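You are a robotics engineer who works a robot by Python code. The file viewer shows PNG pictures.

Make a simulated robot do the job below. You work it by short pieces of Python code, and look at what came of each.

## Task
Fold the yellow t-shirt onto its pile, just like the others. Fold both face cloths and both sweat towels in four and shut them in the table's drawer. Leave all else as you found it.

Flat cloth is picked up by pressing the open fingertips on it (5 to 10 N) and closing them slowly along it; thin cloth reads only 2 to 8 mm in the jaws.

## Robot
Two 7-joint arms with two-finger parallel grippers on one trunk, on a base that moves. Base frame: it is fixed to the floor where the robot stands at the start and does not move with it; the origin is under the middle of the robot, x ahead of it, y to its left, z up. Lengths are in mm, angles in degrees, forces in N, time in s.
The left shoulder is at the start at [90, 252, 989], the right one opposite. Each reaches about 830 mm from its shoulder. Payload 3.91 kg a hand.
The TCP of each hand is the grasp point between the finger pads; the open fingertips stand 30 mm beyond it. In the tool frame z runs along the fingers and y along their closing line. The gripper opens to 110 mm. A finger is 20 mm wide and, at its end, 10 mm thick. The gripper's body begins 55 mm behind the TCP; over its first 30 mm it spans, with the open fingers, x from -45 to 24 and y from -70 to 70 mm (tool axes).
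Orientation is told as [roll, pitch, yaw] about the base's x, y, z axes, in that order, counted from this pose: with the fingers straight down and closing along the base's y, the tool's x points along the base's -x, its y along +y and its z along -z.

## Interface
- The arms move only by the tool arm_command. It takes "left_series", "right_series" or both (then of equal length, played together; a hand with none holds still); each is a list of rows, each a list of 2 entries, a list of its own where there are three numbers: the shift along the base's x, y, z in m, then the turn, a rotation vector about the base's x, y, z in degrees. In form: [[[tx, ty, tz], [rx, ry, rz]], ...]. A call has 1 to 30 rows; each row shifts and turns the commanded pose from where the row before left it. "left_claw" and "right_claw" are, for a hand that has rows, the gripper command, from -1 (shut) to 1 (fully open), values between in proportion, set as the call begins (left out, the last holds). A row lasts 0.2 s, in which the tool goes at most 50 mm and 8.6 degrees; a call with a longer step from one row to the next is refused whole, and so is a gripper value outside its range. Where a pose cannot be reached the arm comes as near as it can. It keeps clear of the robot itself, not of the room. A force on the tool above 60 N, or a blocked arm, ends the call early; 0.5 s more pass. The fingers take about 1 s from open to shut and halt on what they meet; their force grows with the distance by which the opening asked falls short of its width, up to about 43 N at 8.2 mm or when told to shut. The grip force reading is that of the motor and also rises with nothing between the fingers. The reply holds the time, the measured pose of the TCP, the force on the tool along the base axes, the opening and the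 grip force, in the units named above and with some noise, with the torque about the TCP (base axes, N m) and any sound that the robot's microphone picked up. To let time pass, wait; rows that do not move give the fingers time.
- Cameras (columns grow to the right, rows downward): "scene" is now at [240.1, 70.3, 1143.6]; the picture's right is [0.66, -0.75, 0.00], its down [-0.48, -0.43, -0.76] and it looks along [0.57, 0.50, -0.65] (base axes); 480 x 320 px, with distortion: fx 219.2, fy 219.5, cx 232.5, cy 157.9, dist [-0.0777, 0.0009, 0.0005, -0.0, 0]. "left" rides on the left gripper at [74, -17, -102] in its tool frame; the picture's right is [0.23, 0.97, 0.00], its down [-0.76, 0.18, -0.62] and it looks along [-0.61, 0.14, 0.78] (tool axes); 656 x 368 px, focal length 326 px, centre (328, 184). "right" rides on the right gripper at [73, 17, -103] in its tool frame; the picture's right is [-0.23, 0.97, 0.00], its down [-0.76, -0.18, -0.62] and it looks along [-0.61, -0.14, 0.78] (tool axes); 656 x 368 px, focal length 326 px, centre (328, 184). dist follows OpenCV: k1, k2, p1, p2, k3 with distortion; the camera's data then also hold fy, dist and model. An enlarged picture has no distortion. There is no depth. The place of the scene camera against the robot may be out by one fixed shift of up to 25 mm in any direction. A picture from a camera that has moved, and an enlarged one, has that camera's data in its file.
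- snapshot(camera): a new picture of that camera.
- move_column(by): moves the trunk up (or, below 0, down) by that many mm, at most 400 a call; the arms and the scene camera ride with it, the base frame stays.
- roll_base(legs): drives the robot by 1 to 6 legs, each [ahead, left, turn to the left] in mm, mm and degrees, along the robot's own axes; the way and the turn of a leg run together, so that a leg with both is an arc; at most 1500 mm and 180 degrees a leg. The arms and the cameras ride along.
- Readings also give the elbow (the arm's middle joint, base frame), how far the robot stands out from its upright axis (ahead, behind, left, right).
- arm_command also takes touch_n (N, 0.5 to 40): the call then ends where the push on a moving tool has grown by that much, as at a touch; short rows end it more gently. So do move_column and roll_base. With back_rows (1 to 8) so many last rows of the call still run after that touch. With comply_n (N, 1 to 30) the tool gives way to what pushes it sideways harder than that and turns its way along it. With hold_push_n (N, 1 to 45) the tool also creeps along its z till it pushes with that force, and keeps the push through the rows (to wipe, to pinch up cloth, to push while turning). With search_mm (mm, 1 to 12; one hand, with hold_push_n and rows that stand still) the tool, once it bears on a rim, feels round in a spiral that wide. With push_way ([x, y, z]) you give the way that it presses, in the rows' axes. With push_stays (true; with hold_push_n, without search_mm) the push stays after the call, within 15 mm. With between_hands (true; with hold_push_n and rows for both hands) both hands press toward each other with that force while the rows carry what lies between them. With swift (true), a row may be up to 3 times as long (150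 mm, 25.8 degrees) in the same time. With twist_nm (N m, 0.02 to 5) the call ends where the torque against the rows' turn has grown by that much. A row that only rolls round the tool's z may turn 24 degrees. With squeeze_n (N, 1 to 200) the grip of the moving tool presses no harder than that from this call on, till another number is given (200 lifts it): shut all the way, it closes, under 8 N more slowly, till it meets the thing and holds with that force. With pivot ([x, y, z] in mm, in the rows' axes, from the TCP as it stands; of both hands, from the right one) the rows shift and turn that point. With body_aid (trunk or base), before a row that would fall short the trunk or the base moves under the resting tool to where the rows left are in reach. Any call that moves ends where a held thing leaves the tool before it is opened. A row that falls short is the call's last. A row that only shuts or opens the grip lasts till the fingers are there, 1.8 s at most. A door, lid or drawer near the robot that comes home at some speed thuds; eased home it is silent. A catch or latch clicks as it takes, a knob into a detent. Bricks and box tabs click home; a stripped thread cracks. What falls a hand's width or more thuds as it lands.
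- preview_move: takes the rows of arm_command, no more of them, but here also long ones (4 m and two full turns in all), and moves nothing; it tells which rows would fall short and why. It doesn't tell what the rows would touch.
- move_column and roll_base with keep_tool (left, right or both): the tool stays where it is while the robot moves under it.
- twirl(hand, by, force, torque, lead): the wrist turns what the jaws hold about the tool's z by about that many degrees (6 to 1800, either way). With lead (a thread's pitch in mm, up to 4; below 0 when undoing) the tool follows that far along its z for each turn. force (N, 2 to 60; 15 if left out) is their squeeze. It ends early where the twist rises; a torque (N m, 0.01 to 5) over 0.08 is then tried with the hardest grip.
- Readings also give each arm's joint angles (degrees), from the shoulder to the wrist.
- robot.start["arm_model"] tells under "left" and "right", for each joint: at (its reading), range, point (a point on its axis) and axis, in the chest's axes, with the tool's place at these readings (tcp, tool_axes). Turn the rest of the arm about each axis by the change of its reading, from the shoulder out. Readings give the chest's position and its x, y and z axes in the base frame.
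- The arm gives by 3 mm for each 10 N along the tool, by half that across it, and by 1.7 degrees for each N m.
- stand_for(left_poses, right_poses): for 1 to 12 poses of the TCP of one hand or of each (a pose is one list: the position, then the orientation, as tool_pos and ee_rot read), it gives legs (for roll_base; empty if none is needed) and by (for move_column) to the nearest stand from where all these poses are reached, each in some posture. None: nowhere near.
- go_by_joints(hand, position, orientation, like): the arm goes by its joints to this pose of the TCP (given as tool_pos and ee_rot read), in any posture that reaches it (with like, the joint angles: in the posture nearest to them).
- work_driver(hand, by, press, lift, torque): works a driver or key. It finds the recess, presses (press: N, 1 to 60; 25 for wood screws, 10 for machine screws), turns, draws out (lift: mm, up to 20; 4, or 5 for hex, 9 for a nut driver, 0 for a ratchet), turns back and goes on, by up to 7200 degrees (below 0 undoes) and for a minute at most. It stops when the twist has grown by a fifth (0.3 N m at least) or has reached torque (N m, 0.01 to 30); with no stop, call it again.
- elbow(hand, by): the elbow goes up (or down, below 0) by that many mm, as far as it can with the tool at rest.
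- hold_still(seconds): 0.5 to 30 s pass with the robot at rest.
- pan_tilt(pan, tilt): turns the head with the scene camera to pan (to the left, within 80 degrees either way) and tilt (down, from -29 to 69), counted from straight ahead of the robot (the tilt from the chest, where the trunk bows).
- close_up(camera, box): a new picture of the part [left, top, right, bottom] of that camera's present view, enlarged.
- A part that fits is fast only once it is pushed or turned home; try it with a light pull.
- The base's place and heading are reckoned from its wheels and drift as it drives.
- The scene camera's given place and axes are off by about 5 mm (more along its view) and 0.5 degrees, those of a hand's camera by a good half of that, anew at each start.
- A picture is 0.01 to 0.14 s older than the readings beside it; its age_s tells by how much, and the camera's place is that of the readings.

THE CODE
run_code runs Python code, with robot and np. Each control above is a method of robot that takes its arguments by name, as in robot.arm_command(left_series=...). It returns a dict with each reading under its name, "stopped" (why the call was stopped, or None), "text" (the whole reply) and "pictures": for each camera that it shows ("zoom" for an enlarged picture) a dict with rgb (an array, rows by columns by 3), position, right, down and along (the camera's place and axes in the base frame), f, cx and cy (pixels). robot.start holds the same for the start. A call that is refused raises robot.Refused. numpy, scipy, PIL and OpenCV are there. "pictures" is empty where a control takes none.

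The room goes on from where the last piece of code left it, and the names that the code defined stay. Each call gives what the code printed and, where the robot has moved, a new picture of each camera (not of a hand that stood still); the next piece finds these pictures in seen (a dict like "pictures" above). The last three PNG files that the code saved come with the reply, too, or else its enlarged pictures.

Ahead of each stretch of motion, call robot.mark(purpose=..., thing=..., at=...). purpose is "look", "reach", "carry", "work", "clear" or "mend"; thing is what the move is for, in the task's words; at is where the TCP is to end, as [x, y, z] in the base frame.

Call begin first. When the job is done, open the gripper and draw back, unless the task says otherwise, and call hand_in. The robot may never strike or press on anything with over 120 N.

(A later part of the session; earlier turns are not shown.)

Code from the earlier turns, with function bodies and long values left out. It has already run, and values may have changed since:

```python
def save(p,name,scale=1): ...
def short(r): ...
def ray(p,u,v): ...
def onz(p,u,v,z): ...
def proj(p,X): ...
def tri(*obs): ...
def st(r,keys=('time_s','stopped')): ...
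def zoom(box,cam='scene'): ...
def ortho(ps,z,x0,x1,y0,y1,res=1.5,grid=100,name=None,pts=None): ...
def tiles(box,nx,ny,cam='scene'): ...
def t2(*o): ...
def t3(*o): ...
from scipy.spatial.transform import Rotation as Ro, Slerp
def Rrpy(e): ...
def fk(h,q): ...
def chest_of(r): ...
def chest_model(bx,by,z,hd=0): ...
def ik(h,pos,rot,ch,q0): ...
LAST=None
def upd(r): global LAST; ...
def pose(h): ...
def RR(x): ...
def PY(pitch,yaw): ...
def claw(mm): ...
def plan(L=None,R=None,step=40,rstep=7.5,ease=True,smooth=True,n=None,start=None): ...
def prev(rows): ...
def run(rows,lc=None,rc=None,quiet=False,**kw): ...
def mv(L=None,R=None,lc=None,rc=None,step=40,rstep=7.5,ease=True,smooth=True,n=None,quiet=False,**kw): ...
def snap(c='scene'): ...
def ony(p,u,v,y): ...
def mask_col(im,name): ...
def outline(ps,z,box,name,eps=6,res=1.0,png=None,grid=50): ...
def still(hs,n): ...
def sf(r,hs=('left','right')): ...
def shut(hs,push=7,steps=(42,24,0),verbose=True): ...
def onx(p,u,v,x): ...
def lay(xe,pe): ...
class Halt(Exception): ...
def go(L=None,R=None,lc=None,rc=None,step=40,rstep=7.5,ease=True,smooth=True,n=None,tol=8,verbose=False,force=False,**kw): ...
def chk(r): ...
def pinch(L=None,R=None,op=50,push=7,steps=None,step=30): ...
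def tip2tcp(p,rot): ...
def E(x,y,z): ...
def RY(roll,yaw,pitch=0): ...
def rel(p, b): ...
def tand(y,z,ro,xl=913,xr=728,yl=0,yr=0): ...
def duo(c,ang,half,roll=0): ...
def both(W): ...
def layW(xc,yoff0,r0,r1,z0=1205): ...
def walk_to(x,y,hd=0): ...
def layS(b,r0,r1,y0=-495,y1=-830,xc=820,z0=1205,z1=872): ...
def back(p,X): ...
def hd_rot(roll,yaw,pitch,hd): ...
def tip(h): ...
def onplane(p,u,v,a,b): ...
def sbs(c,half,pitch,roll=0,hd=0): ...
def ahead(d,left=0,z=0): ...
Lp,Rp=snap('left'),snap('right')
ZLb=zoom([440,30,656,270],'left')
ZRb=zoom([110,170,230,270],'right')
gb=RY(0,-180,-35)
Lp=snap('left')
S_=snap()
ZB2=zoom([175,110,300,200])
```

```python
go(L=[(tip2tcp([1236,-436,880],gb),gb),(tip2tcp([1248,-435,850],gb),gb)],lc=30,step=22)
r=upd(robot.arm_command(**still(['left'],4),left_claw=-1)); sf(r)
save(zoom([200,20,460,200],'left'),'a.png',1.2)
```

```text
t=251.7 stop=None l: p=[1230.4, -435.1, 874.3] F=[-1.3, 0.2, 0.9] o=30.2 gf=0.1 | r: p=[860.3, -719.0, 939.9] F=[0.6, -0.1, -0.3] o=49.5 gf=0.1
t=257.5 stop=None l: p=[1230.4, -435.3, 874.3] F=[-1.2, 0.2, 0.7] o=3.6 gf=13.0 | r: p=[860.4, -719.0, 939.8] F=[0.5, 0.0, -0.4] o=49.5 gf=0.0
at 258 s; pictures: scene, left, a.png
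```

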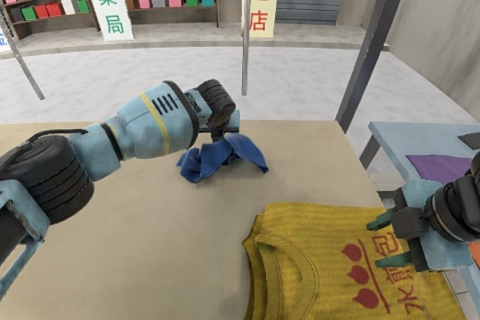

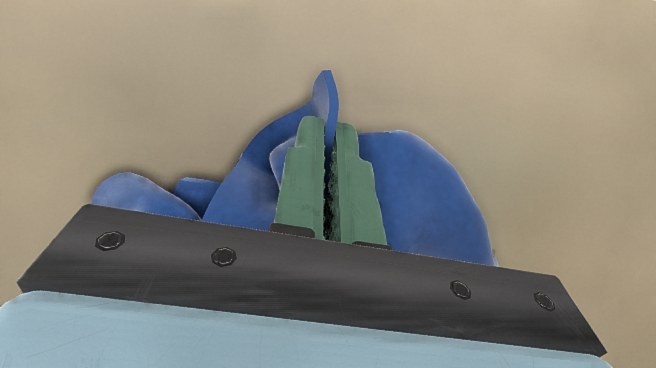

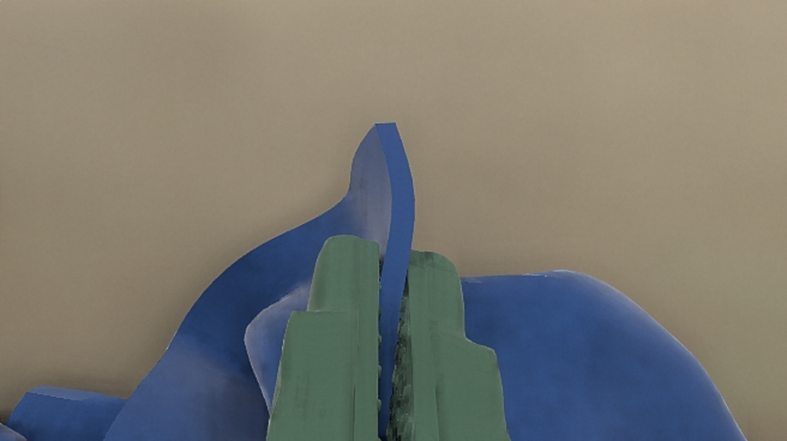

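```python
robot.mark(purpose='carry',thing='blue sweat towel',at=[1020,-330,1260])
go(L=[([1220,-425,960],RY(0,-175,-37)),([1130,-380,1120],Ro.from_euler('z',30,degrees=True)*RY(0,-165,-35)),([1010,-330,1265],RY(12,-90,-30))],
   R=[([880,-730,985],RY(10,90,-20)),([900,-760,1030],RY(25,90,-10)),([920,-760,1050],RY(40,90,0))],lc=0,rc=60,step=35,verbose=True)
S_=snap(); save(S_,'a.png',2)
```

```text
PREVIEW right hand would fall short: row 3 (row 3: joint 4 at its end (1 is at the shoulder); short by 16.0 mm and 4.0 degrees; another posture of the arm reaches the last pose; with body_aid the robot looks for a place from which the rows are in reach)
Traceback (most recent call last):
  File "code86", line 2, in <module>
    go(L=[([1220,-425,960],RY(0,-175,-37)),([1130,-380,1120],Ro.from_euler('z',30,degrees=True)*RY(0,-165,-35)),([1010,-330,1265],RY(12,-90,-30))],
    ~~^^^^^^^^^^^^^^^^^^^^^^^^^^^^^^^^^^^^^^^^^^^^^^^^^^^^^^^^^^^^^^^^^^^^^^^^^^^^^^^^^^^^^^^^^^^^^^^^^^^^^^^^^^^^^^^^^^^^^^^^^^^^^^^^^^^^^^^^^^^^^
  File "code25", line 8, in go
    if not force: raise Halt('not moved')
                  ^^^^^^^^^^^^^^^^^^^^^^^
Halt: not moved
at 258 s; pictures: scene
```

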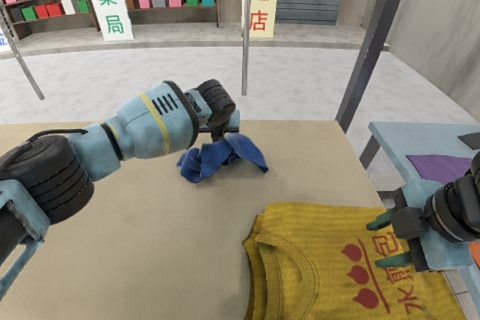

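```python
go(L=[([1220,-425,960],RY(0,-175,-37)),([1130,-380,1120],Ro.from_euler('z',30,degrees=True)*RY(0,-165,-35)),([1010,-330,1265],RY(12,-90,-30))],
   R=[([905,-720,970],RY(15,90,-15)),([960,-690,1010],RY(35,90,-8)),([990,-650,1030],RY(60,90,0))],lc=0,rc=60,step=35,verbose=True)
S_=snap(); save(S_,'a.png',2)
```

```text
t=261.0 stop=None
left: p=[1009.9, -329.7, 1264.6] rot=[30.1, 11.9, -90.2] F=[-1.0, -0.1, -0.4] open=3.4 gf=13.0 j=[152.5, 27.1, -78.9, 93.2, 89.3, -111.6, -30.8] el=[823.0, -100.0, 1293.1]
right: p=[990.3, -650.5, 1030.1] rot=[0.1, -60.0, 90.0] F=[-0.2, -0.1, 0.0] open=59.6 gf=0.0 j=[98.7, 59.9, -62.7, 107.2, 128.5, -61.0, -53.1] el=[753.8, -1004.0, 1064.1]
base=[505.8, -477.2, 0.3] chest=[552.4, -478.4, 1125.2] cx=[0.878, 0.0022, -0.4786] trav=[-380.0, 135.0] out=[540.0, 300.0, 450.0, 600.0] head=[0.0, 45.0]
left joints allow a turn about the tool's z of: [140.0, -200.0]
right joints allow a turn about the tool's z of: [250.0, -130.0]
stops so far: 2, the hardest at 77 N
at 261 s; pictures: scene, right, left, a.png
```

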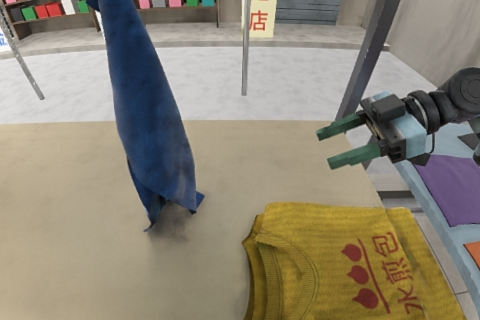

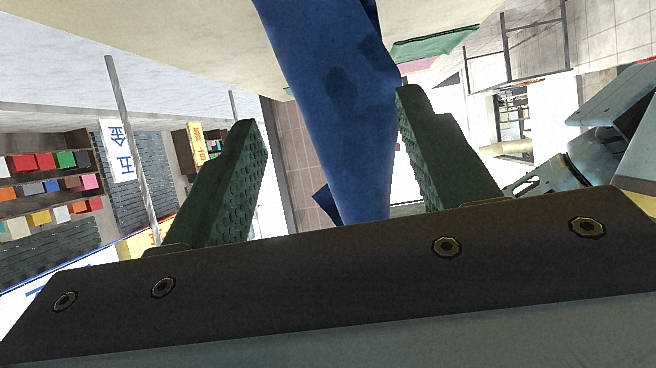

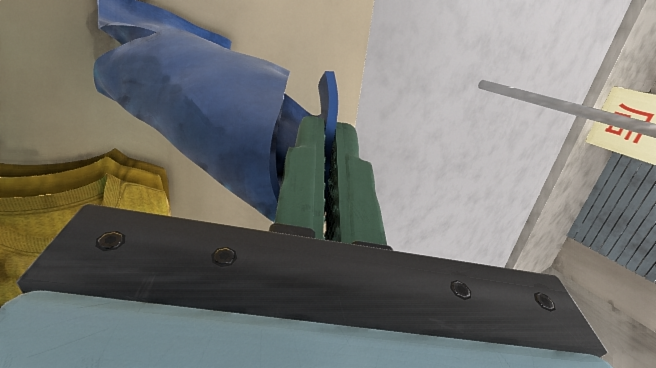

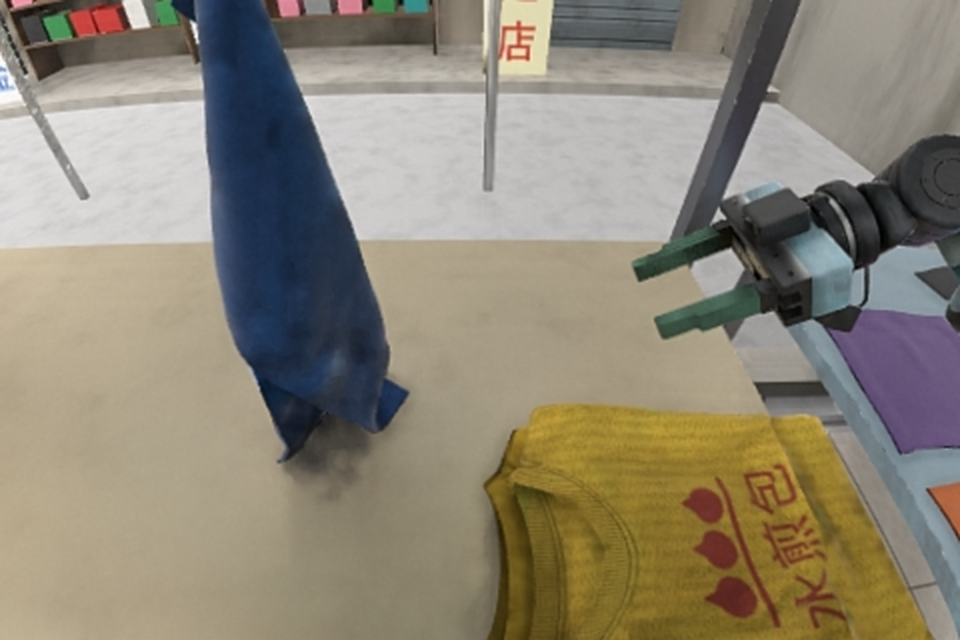

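```python
Lp=snap('left'); Rp=snap('right')
Za=zoom([80,100,230,240]); save(Za,'a.png',2)
Zb=zoom([80,0,400,230],'left'); save(Zb,'b.png',1.5)
o,d=ray(Lp,289,71); t0=tip('left'); print(t0)
for s_ in (250,300,350,400,430):
    X=o+d*s_; print(X.round(),round(np.linalg.norm(X-t0)),np.round(proj(Za,X)[:2])*2,np.round(proj(Rp,X)[:2]))
```

```text
[1024.96391219 -324.40061526 1239.20324684]
[1054. -317. 1137.] 107 [ 368. -140.] [325. 223.]
[1076. -325. 1093.] 155 [448. -50.] [304. 198.]
[1098. -334. 1049.] 204 [510.  20.] [281. 171.]
[1120. -342. 1005.] 254 [560.  76.] [257. 143.]
[1133. -347.  978.] 283 [586. 106.] [242. 126.]
at 265 s; pictures: a.png, b.png
```

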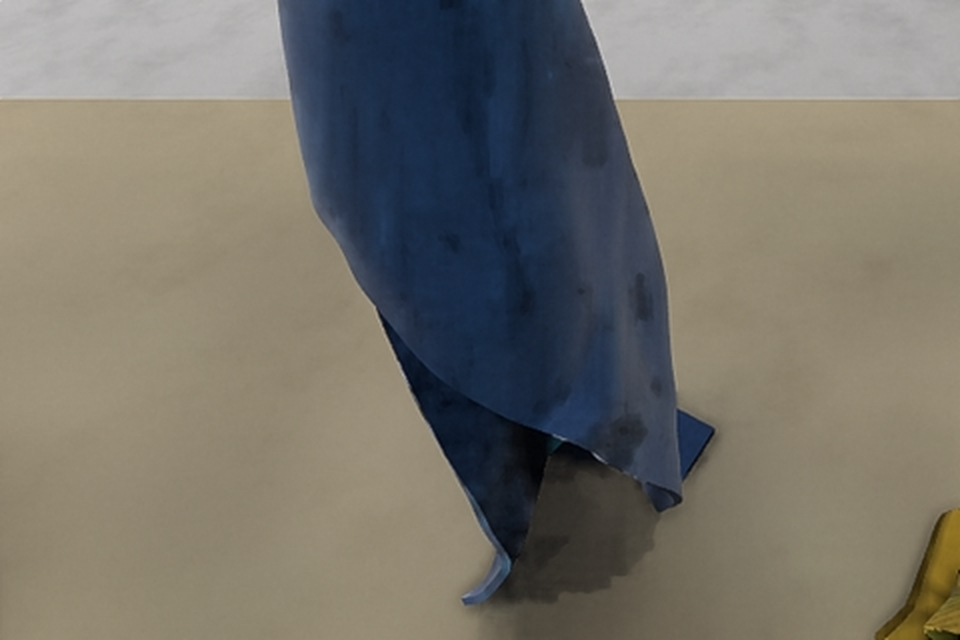

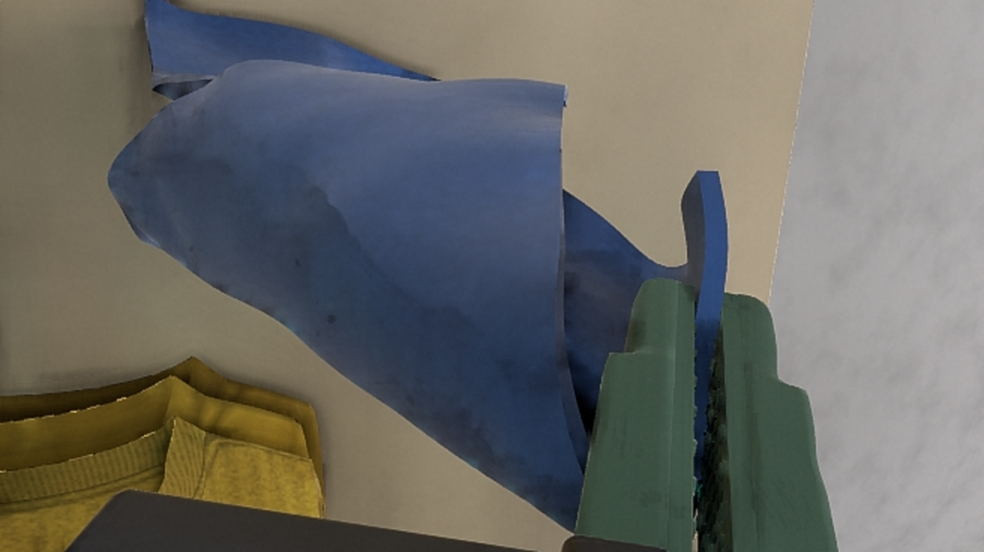

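```python
Lp=snap('left'); Rp=snap('right'); S_=snap()
Za=zoom([80,100,230,240]); save(Za,'a.png',2)
Zb=zoom([80,0,400,230],'left'); save(Zb,'b.png',1.5)
save(Rp,'c.png',1.5)
o,d=ray(Zb,566/1.5,86/1.5)
for s_ in (330,360,390,420):
    X=o+d*s_; print(X.round(),round(np.linalg.norm(X-t0)),np.round(proj(Za,X)[:2])*2,np.round(proj(Rp,X)[:2])*1.5)
```

```text
[1074. -302. 1055.] 192 [418.  36.] [453. 255.]
[1086. -304. 1028.] 221 [450.  76.] [436.5 231. ]
[1098. -307. 1001.] 250 [478. 110.] [417.  205.5]
[1110. -309.  973.] 280 [504. 140.] [399. 180.]
at 265 s; pictures: a.png, b.png, c.png
```

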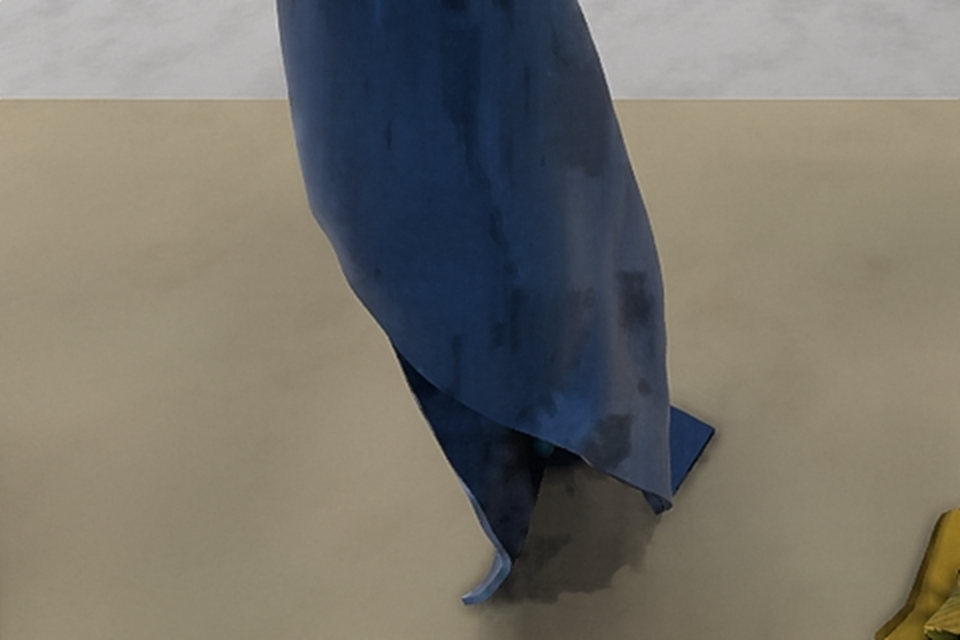

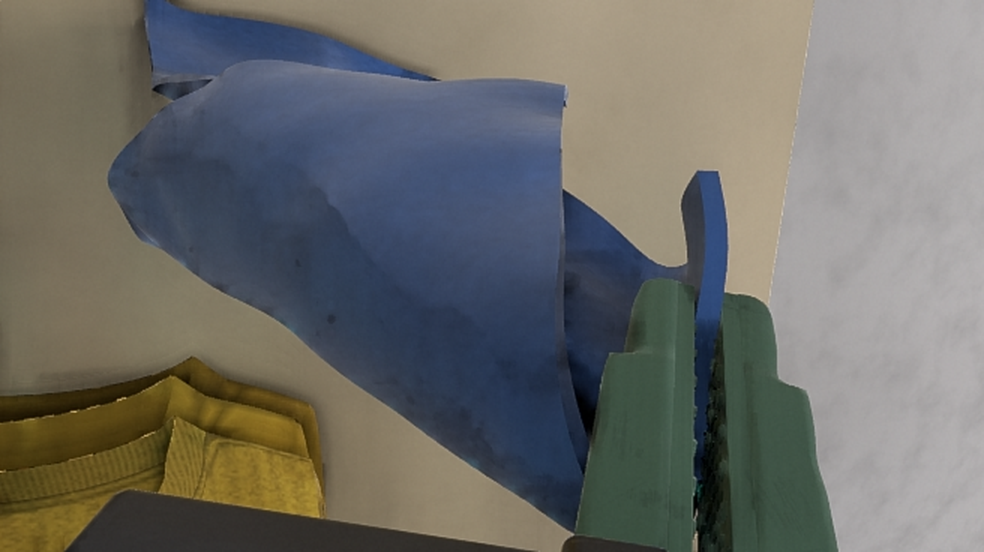

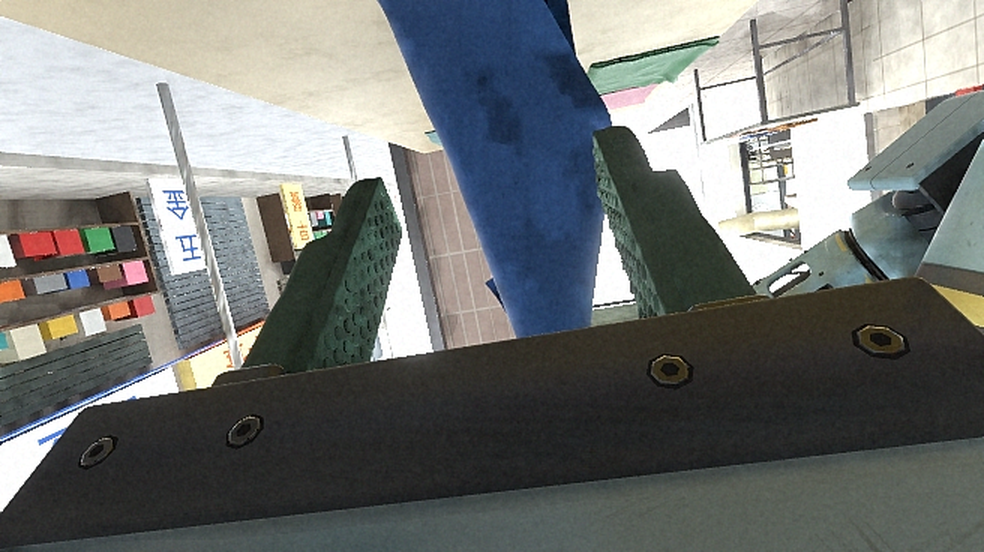

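```python
robot.mark(purpose='look',thing='blue sweat towel',at=[1010,-330,1265])
upd(robot.pan_tilt(pan=20,tilt=28))
S_=snap(); save(S_,'a.png',2)
Za=zoom([130,20,330,200]); save(Za,'b.png',2)
Zr=zoom([280,150,400,230],'right'); save(Zr,'c.png',1.2)
```

```text
at 266 s; pictures: scene, a.png, b.png, c.png
```

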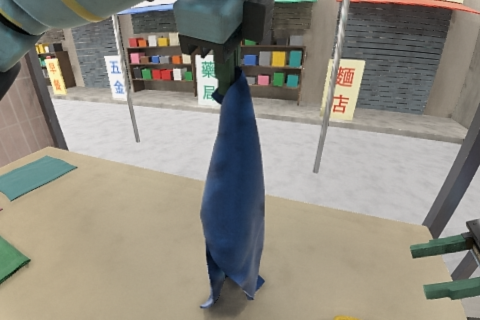

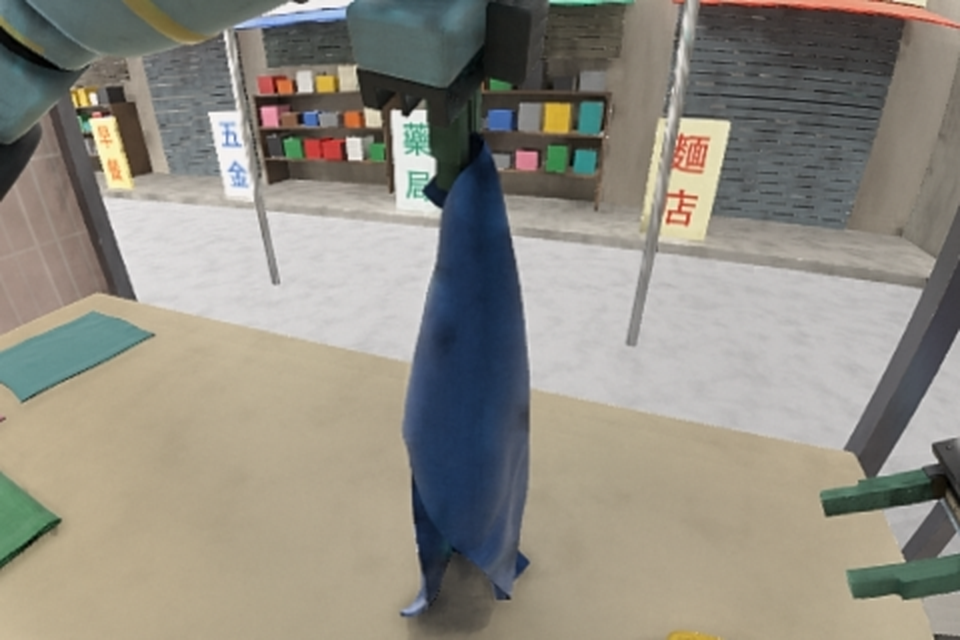

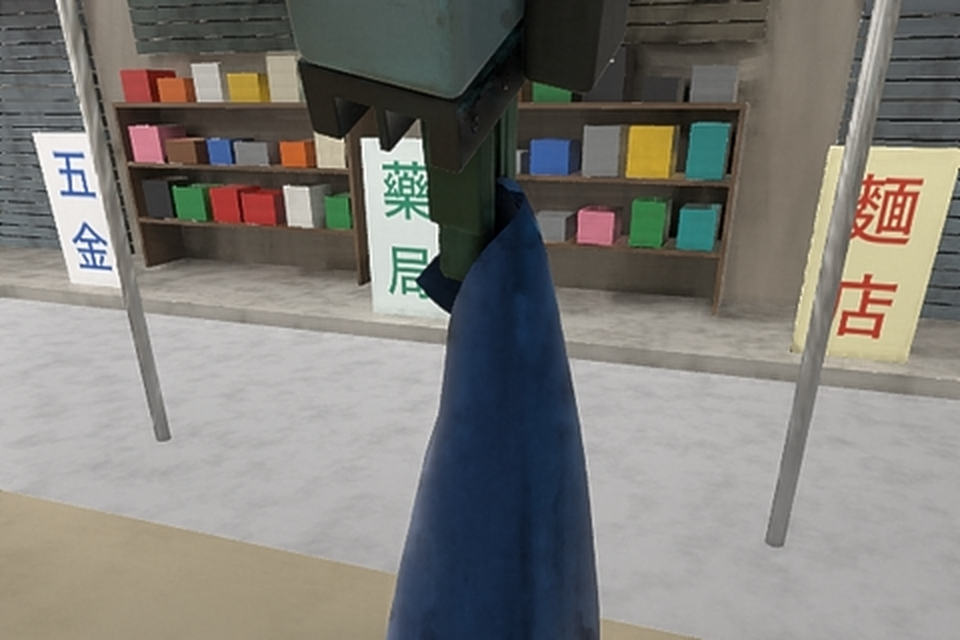

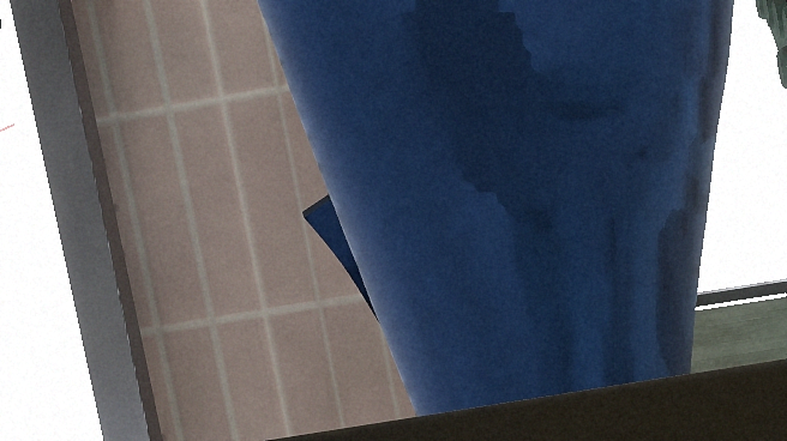

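```python
robot.mark(purpose='work',thing='blue sweat towel',at=[1050,-370,1330])
go(L=[(tip2tcp([1050,-345,1250],RY(5,-135,-45)),RY(5,-135,-45)),(tip2tcp([1080,-370,1240],RY(0,-180,-95)),RY(0,-180,-95))],rstep=6)
chk(robot.move_column(by=90))
upd(robot.hold_still(seconds=1.0))
S_=snap(); save(S_,'a.png',2)
```

```text
t=270.5 stop=None l: p=[1049.8, -370.2, 1237.4] F=[-4.0, 0.3, 1.6] o=3.4 gf=11.8 | r: p=[990.9, -650.2, 1030.6] F=[-0.4, 0.2, 0.1] o=59.6 gf=0.1
t=272.2 stop=None
left: p=[1050.9, -369.9, 1325.6] rot=[177.8, 85.1, -2.4] F=[-4.0, 0.1, 1.6] open=3.4 gf=12.3 j=[117.4, 33.8, -83.4, 121.5, 9.0, -88.2, -95.6] el=[825.1, -64.9, 1270.9]
right: p=[991.2, -650.6, 1118.7] rot=[0.0, -60.0, 90.1] F=[-0.2, -0.2, 0.0] open=59.6 gf=0.1 j=[67.1, 43.0, -30.9, 99.4, 109.7, -80.5, -46.7] el=[751.0, -944.8, 1071.0]
base=[505.8, -477.2, 0.3] chest=[519.9, -478.4, 1221.2] cx=[0.9553, 0.0025, -0.2955] trav=[-470.0, 45.0] out=[580.0, 280.0, 480.0, 550.0] head=[19.9, 28.0]
stops so far: 2, the hardest at 77 N
at 274 s; pictures: scene, right, left, a.png
```

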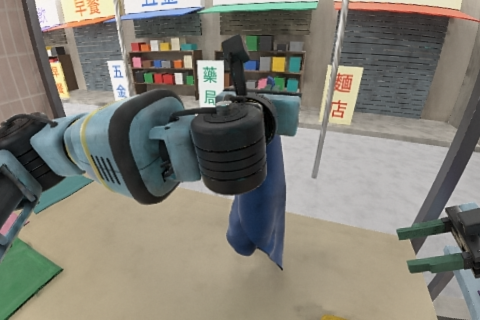

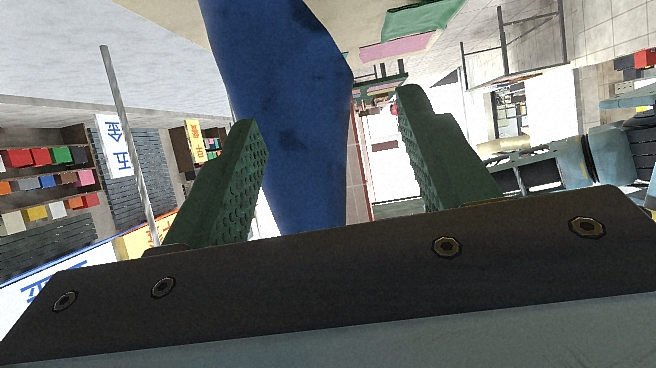

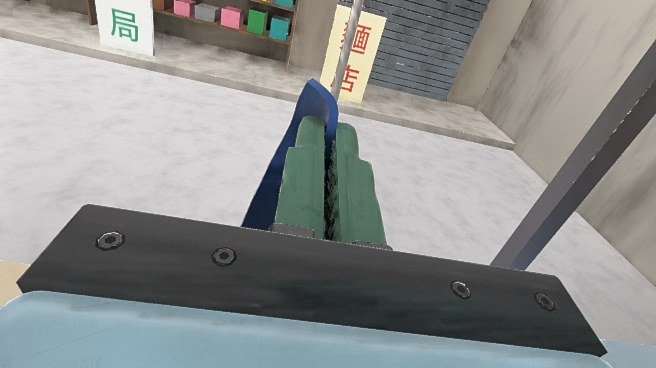

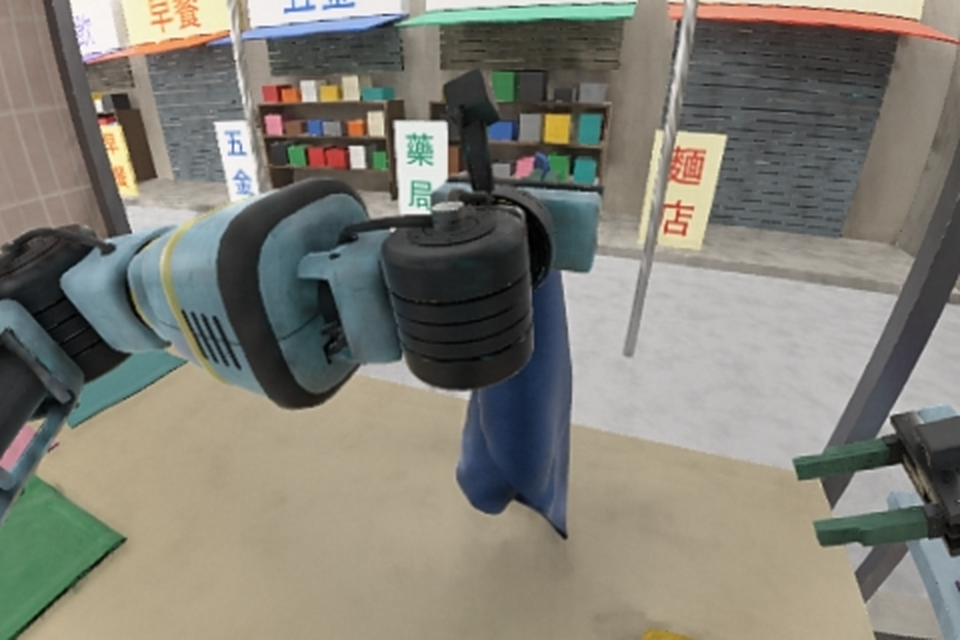

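```python
Za=zoom([190,150,330,290]); save(Za,'a.png',2)
Zr=zoom([170,0,450,240],'right'); save(Zr,'b.png',1.5)
print(LAST['time_s'],tip('left'))
```

```text
273.3 [1079.68591184 -369.49914864 1329.61198066]
at 277 s; pictures: a.png, b.png
```

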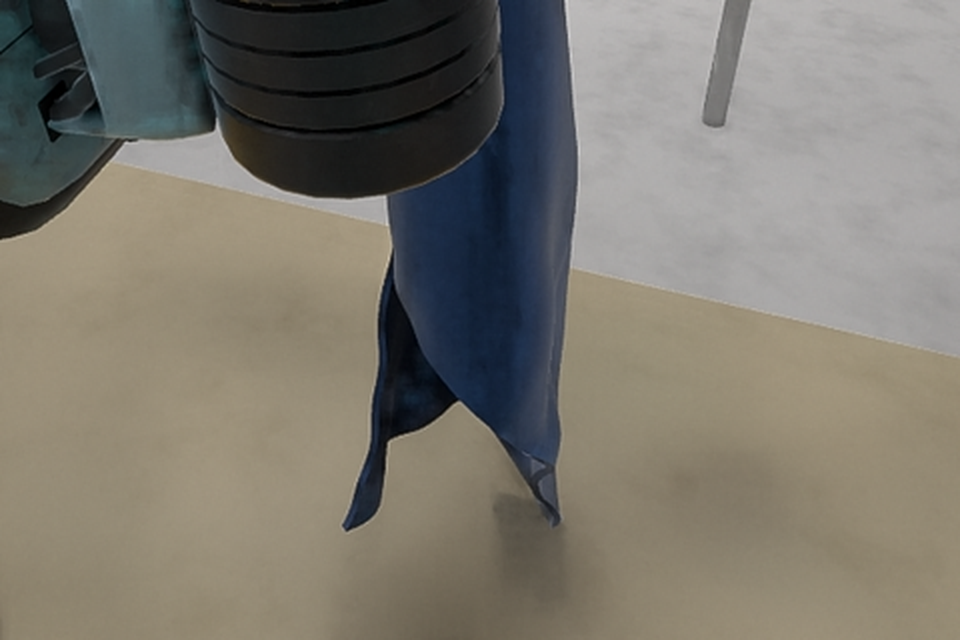

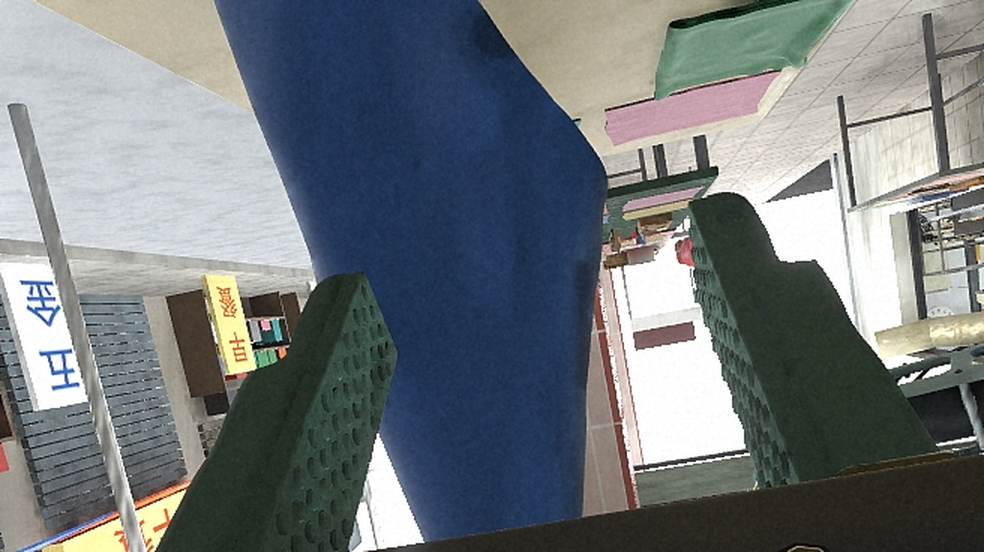

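```python
def ZR(a,R_): return Ro.from_euler('z',a,degrees=True)*R_
h1=ZR(-50,RY(0,-180,-93)); h2=ZR(-100,RY(0,-180,-90))
go(L=[(tip2tcp([1000,-345,1340],h1),h1),(tip2tcp([900,-330,1350],h2),h2)],rstep=5,verbose=True)
upd(robot.pan_tilt(pan=15,tilt=42))
upd(robot.hold_still(seconds=1.0))
S_=snap(); save(S_,'a.png',2)
```

```text
t=284.2 stop=None
left: p=[904.9, -300.5, 1350.6] rot=[-116.7, 89.9, -36.8] F=[-0.6, -0.6, 0.9] open=3.2 gf=12.0 j=[148.6, 62.0, -119.3, 105.1, 18.0, 61.5, -86.4] el=[680.8, 56.0, 1323.0]
right: p=[990.3, -650.2, 1120.9] rot=[-0.3, -59.9, 90.5] F=[-0.2, 0.1, -0.3] open=59.6 gf=0.0 j=[67.4, 43.0, -30.9, 99.5, 109.7, -80.5, -46.6] el=[751.1, -946.0, 1072.0]
base=[505.8, -477.2, 0.3] chest=[519.4, -478.2, 1221.1] cx=[0.9554, 0.0025, -0.2953] trav=[-470.0, 45.0] out=[540.0, 280.0, 610.0, 550.0] head=[19.9, 28.0]
left joints allow a turn about the tool's z of: [100.0, -270.0]
stops so far: 2, the hardest at 77 N
at 287 s; pictures: scene, left, a.png
```

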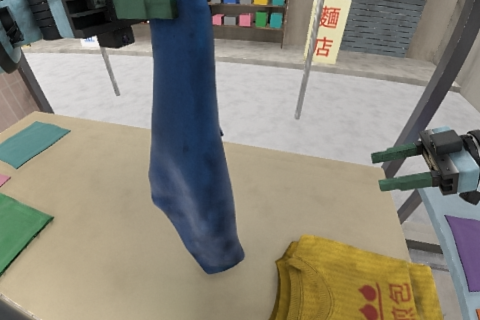

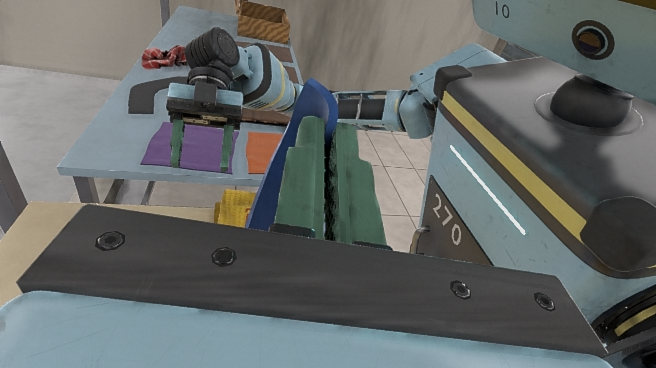

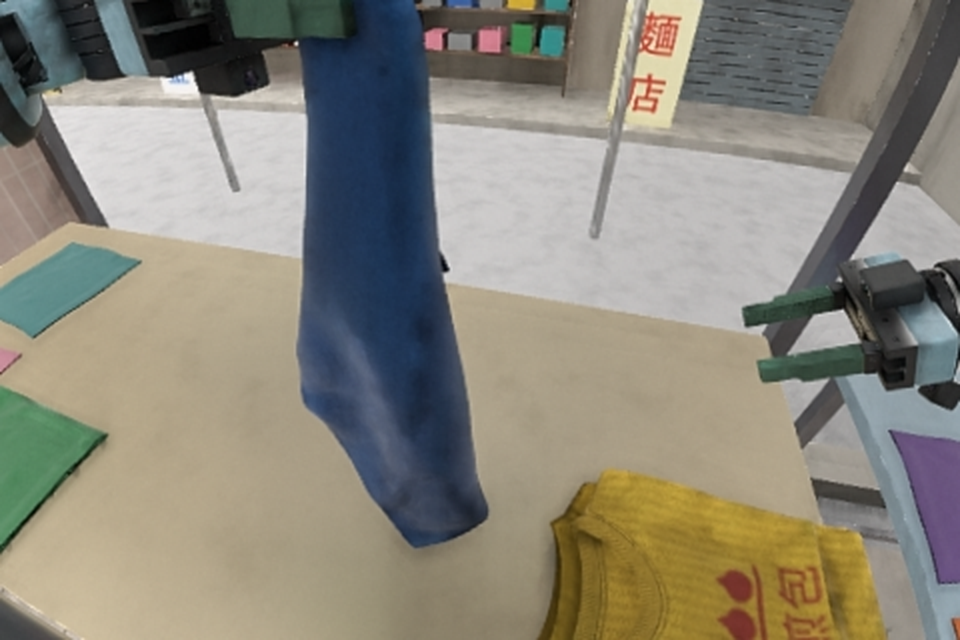

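```python
Rp=snap('right'); save(Rp,'a.png',1.5); S_=snap()
Za=zoom([130,100,280,290]); save(Za,'b.png',2)
```

```text
at 290 s; pictures: a.png, b.png
```

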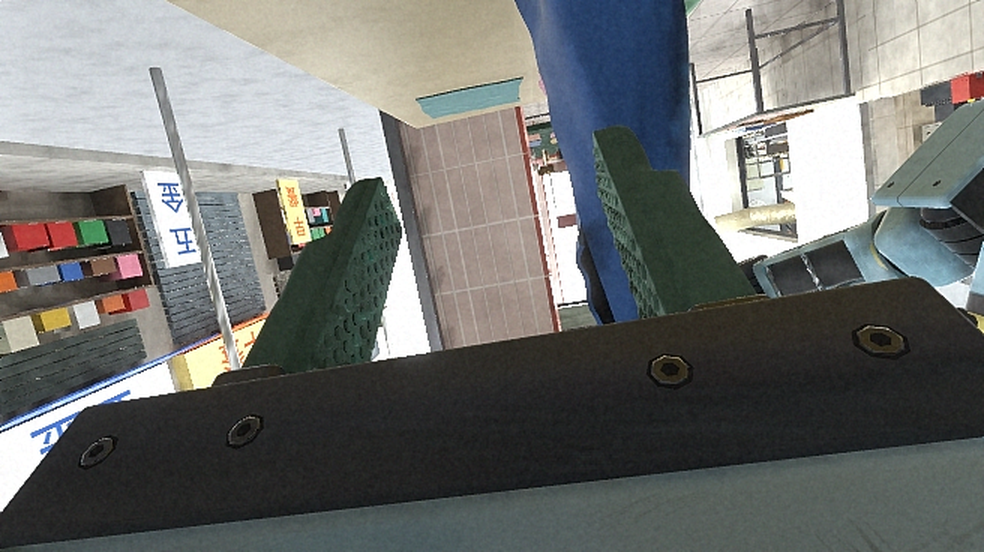

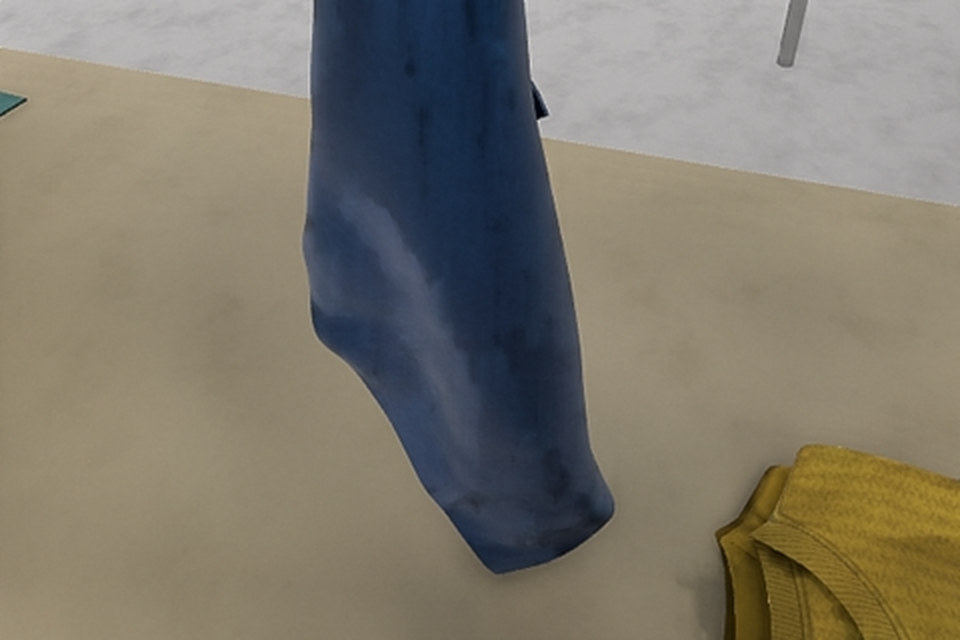

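```python
def jaw(az,tilt): return ZR(az,RY(0,-180,-tilt))   # fingers point to azimuth az, tilt from the vertical
path=[(-50,80,[940,-330,1345]),(0,60,[960,-330,1340]),(45,45,[950,-320,1335]),(90,32,[920,-310,1335]),(135,28,[900,-310,1335]),(180,28,[890,-320,1335]),(215,40,[900,-340,1335]),(250,55,[920,-360,1335])]
Lw=[(tip2tcp(p,jaw(a,t)),jaw(a,t)) for a,t,p in path]
for k in (2,4,6,7,8): print(k); prev(plan(L=Lw[:k]))
for a,t,p in path[3:]:
    print(a,ik('left',tip2tcp(p,jaw(a,t)),jaw(a,t),chest_of(LAST),np.array([140,30,-80,95,90,-100,-30+(a-90)*1.])))
```

```text
2
15 rows: every row is in reach
4
28 rows: every row is in reach
6
40 rows: left hand would fall short: row 16, 17, 18, 19, 20 (row 16: joint 1, 6 at its end (1 is at the shoulder); short by 6.0 mm and 14.0 degrees; no clear posture reaches the last pose from here; it does with the base 100.0 mm ahead and 0.0 to the left; it does with the tool turned by [-13.0, 0.0, 7.0] degrees about the base axes; with body_aid the robot looks for a place from which the rows are in reach)
7
45 rows: left hand would fall short: row 16, 17, 18, 19, 20, 21, 22, 23 (row 16: joint 1, 6 at its end (1 is at the shoulder); short by 6.0 mm and 14.0 degrees; another posture of the arm reaches the last pose; with body_aid the robot looks for a place from which the rows are in reach)
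8
50 rows: left hand would fall short: row 16, 17, 18, 19, 20, 21, 22, 23, 24, 25 (row 16: joint 1, 6 at its end (1 is at the shoulder); short by 6.0 mm and 14.0 degrees; another posture of the arm reaches the last pose; with body_aid the robot looks for a place from which the rows are in reach)
90 (array([ 168.,    9., -124.,   80.,  130., -114.,  -44.]), 0.0, array([ 715., -197., 1497.]))
135 (array([ 169.,    6., -139.,   73.,  153., -114.,  -10.]), 18.9, array([ 715., -209., 1498.]))
180 (array([ 165.,   17., -132.,   73.,  163., -114.,   41.]), 13.5, array([ 729., -150., 1478.]))
215 (array([ 139.,   30.,  -92.,   70.,  156., -114.,   97.]), 0.0, array([ 795.,  -85., 1376.]))
250 (array([112.,  39., -52.,  86., 138., -94., 139.]), 0.0, array([ 809.,  -35., 1258.]))
at 290 s; pictures: scene
```

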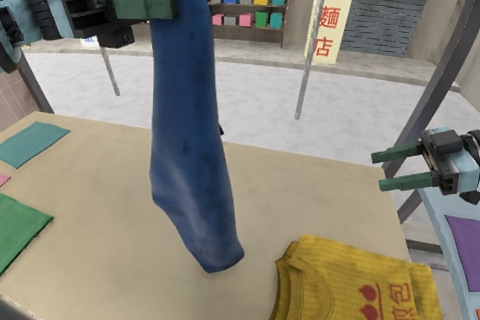

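```python
pth=[(jaw(-50,80),[940,-330,1345]),(jaw(0,60),[960,-330,1340]),(jaw(40,45),[950,-325,1335]),(RY(10,-95,-25),[940,-320,1330]),(RY(0,-50,-18),[930,-325,1330]),(RY(-12,-5,-12),[925,-335,1330]),(RY(-30,35,-8),[925,-345,1330]),(jaw(255,55),[930,-360,1335]),(jaw(260,80),[940,-370,1340])]
Lw=[(tip2tcp(p,q),q) for q,p in pth]
for k in (5,7,8,9): print(k); prev(plan(L=Lw[:k]))
```

```text
5
35 rows: left hand would fall short: row 17, 18 (row 17: joint 1, 7 at its end (1 is at the shoulder); short by 2.0 mm and 13.0 degrees; another posture of the arm reaches the last pose; with body_aid the robot looks for a place from which the rows are in reach)
7
47 rows: left hand would fall short: row 16, 17, 18, 19, 20, 21, 22, 23, 24 (row 16: joint 1, 7 at its end (1 is at the shoulder); short by 2.0 mm and 4.0 degrees; another posture of the arm reaches the last pose; with body_aid the robot looks for a place from which the rows are in reach)
8
55 rows: left hand would fall short: row 17, 18, 19, 20, 21, 22, 23, 24, 25, 26, 27, 28 (row 17: joint 1, 7 at its end (1 is at the shoulder); short by 4.0 mm and 15.0 degrees; another posture of the arm reaches the last pose; with body_aid the robot looks for a place from which the rows are in reach)
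9
58 rows: left hand would fall short: row 16, 17, 18, 19, 20, 21, 22, 23, 24, 25, 26, 27, 28, 29 (row 16: joint 1, 7 at its end (1 is at the shoulder); short by 2.0 mm and 3.0 degrees; another posture of the arm reaches the last pose; with body_aid the robot looks for a place from which the rows are in reach)
at 290 s; pictures: scene
```

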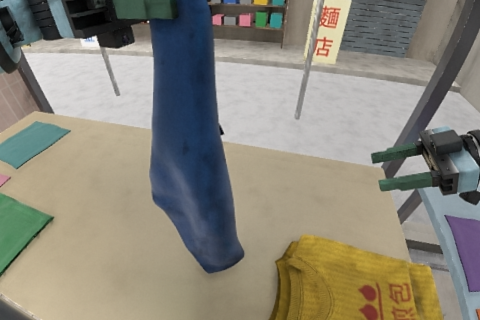

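```python
Rp=snap('right'); S_=snap()
Zr=zoom([330,110,470,230],'right'); save(Zr,'a.png',1.5)
Zs=zoom([195,105,255,150]); save(Zs,'b.png',2)
def yawv(y,roll=0,pitch=0): return RY(roll,y,pitch)
pth=[(jaw(-110,60),[900,-320,1320]),(jaw(-135,30),[900,-300,1290]),(RY(-5,-360,-15),[900,-280,1270]),(RY(5,-400,-25),[900,-260,1260]),(RY(10,-420,-25),[900,-260,1260]),(RY(10,-440,-25),[900,-260,1260])]
Lw=[(tip2tcp(p,q),q) for q,p in pth]
for k in (3,4,5,6): print(k); prev(plan(L=Lw[:k]))
```

```text
3
19 rows: every row is in reach
4
25 rows: every row is in reach
5
28 rows: every row is in reach
6
31 rows: left hand would fall short: row 15, 16 (row 15: joint 6, 7 at its end (1 is at the shoulder); short by 1.0 mm and 10.0 degrees; another posture of the arm reaches the last pose; with body_aid the robot looks for a place from which the rows are in reach)
at 290 s; pictures: scene, a.png, b.png
```

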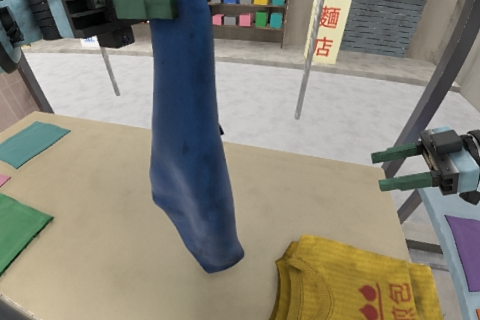

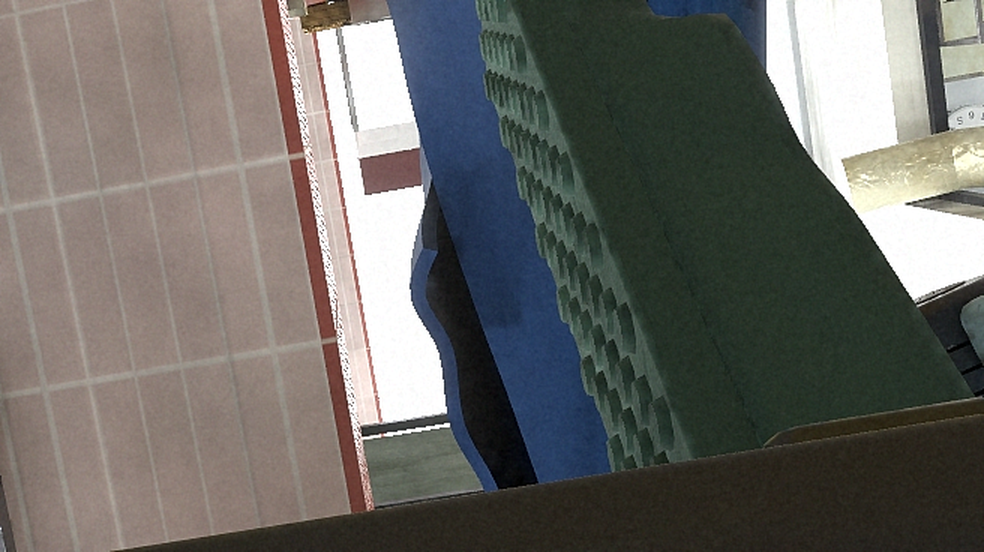

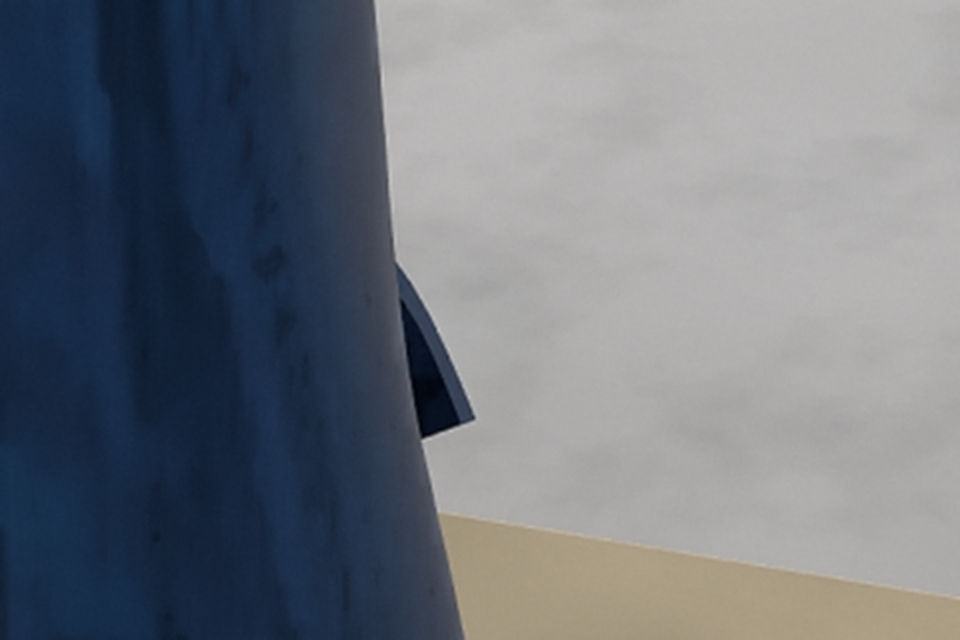

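```python
A,_=tri((Zs,234,210.5),(Zr,428/1.5,247/1.5)); print(A,_,Rp['position'],tip('left'))
print('edge',tri((Zs,200,135),(Zr,432/1.5,330/1.5)))
for uv in ((441,400),(490,488),(475,330),(520,440),(445,200)): print(uv,ony(Zr,uv[0]/1.5,uv[1]/1.5,A[1]+10))
print('roll right silhouette',onx(Zs,210,218,930), 'left',onx(S_,151,130,930))
```

```text
[ 957.3 -356.5 1157.6] [5.6, 5.6] [ 973.3 -775.5 1108.7] [ 899.79054088 -330.24419571 1350.34511477]
edge (array([ 958.2, -348.9, 1180.1]), [3.2, 3.2])
(441, 400) [ 957. -346. 1198.]
(490, 488) [ 948. -346. 1226.]
(475, 330) [ 944. -346. 1180.]
(520, 440) [ 937. -346. 1214.]
(445, 200) [ 947. -347. 1142.]
roll right silhouette [ 930. -361. 1182.] left [ 930. -235. 1170.]
at 290 s; pictures: none, as the robot has not moved
```

```python
robot.mark(purpose='reach',thing='blue sweat towel',at=[963,-352,1180])
ga=RY(65,90,0)
tg=np.array([964,-325,1167.]); zf=ga.apply([0,0,-1])
go(R=[(tip2tcp(tg-zf*160,ga),ga),(tip2tcp(tg-zf*55,ga),ga)],rc=36,step=35)
Rp=snap('right'); save(Rp,'a.png',1.5)
Zs=zoom([195,95,275,155]); save(Zs,'b.png',2)
```

```text
t=292.3 stop=None l: p=[905.0, -300.9, 1350.5] F=[-0.5, -0.8, 1.4] o=3.2 gf=12.1 | r: p=[963.9, -401.7, 1202.7] F=[-0.6, -0.2, -0.4] o=36.5 gf=0.0
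at 293 s; pictures: scene, right, a.png, b.png
```

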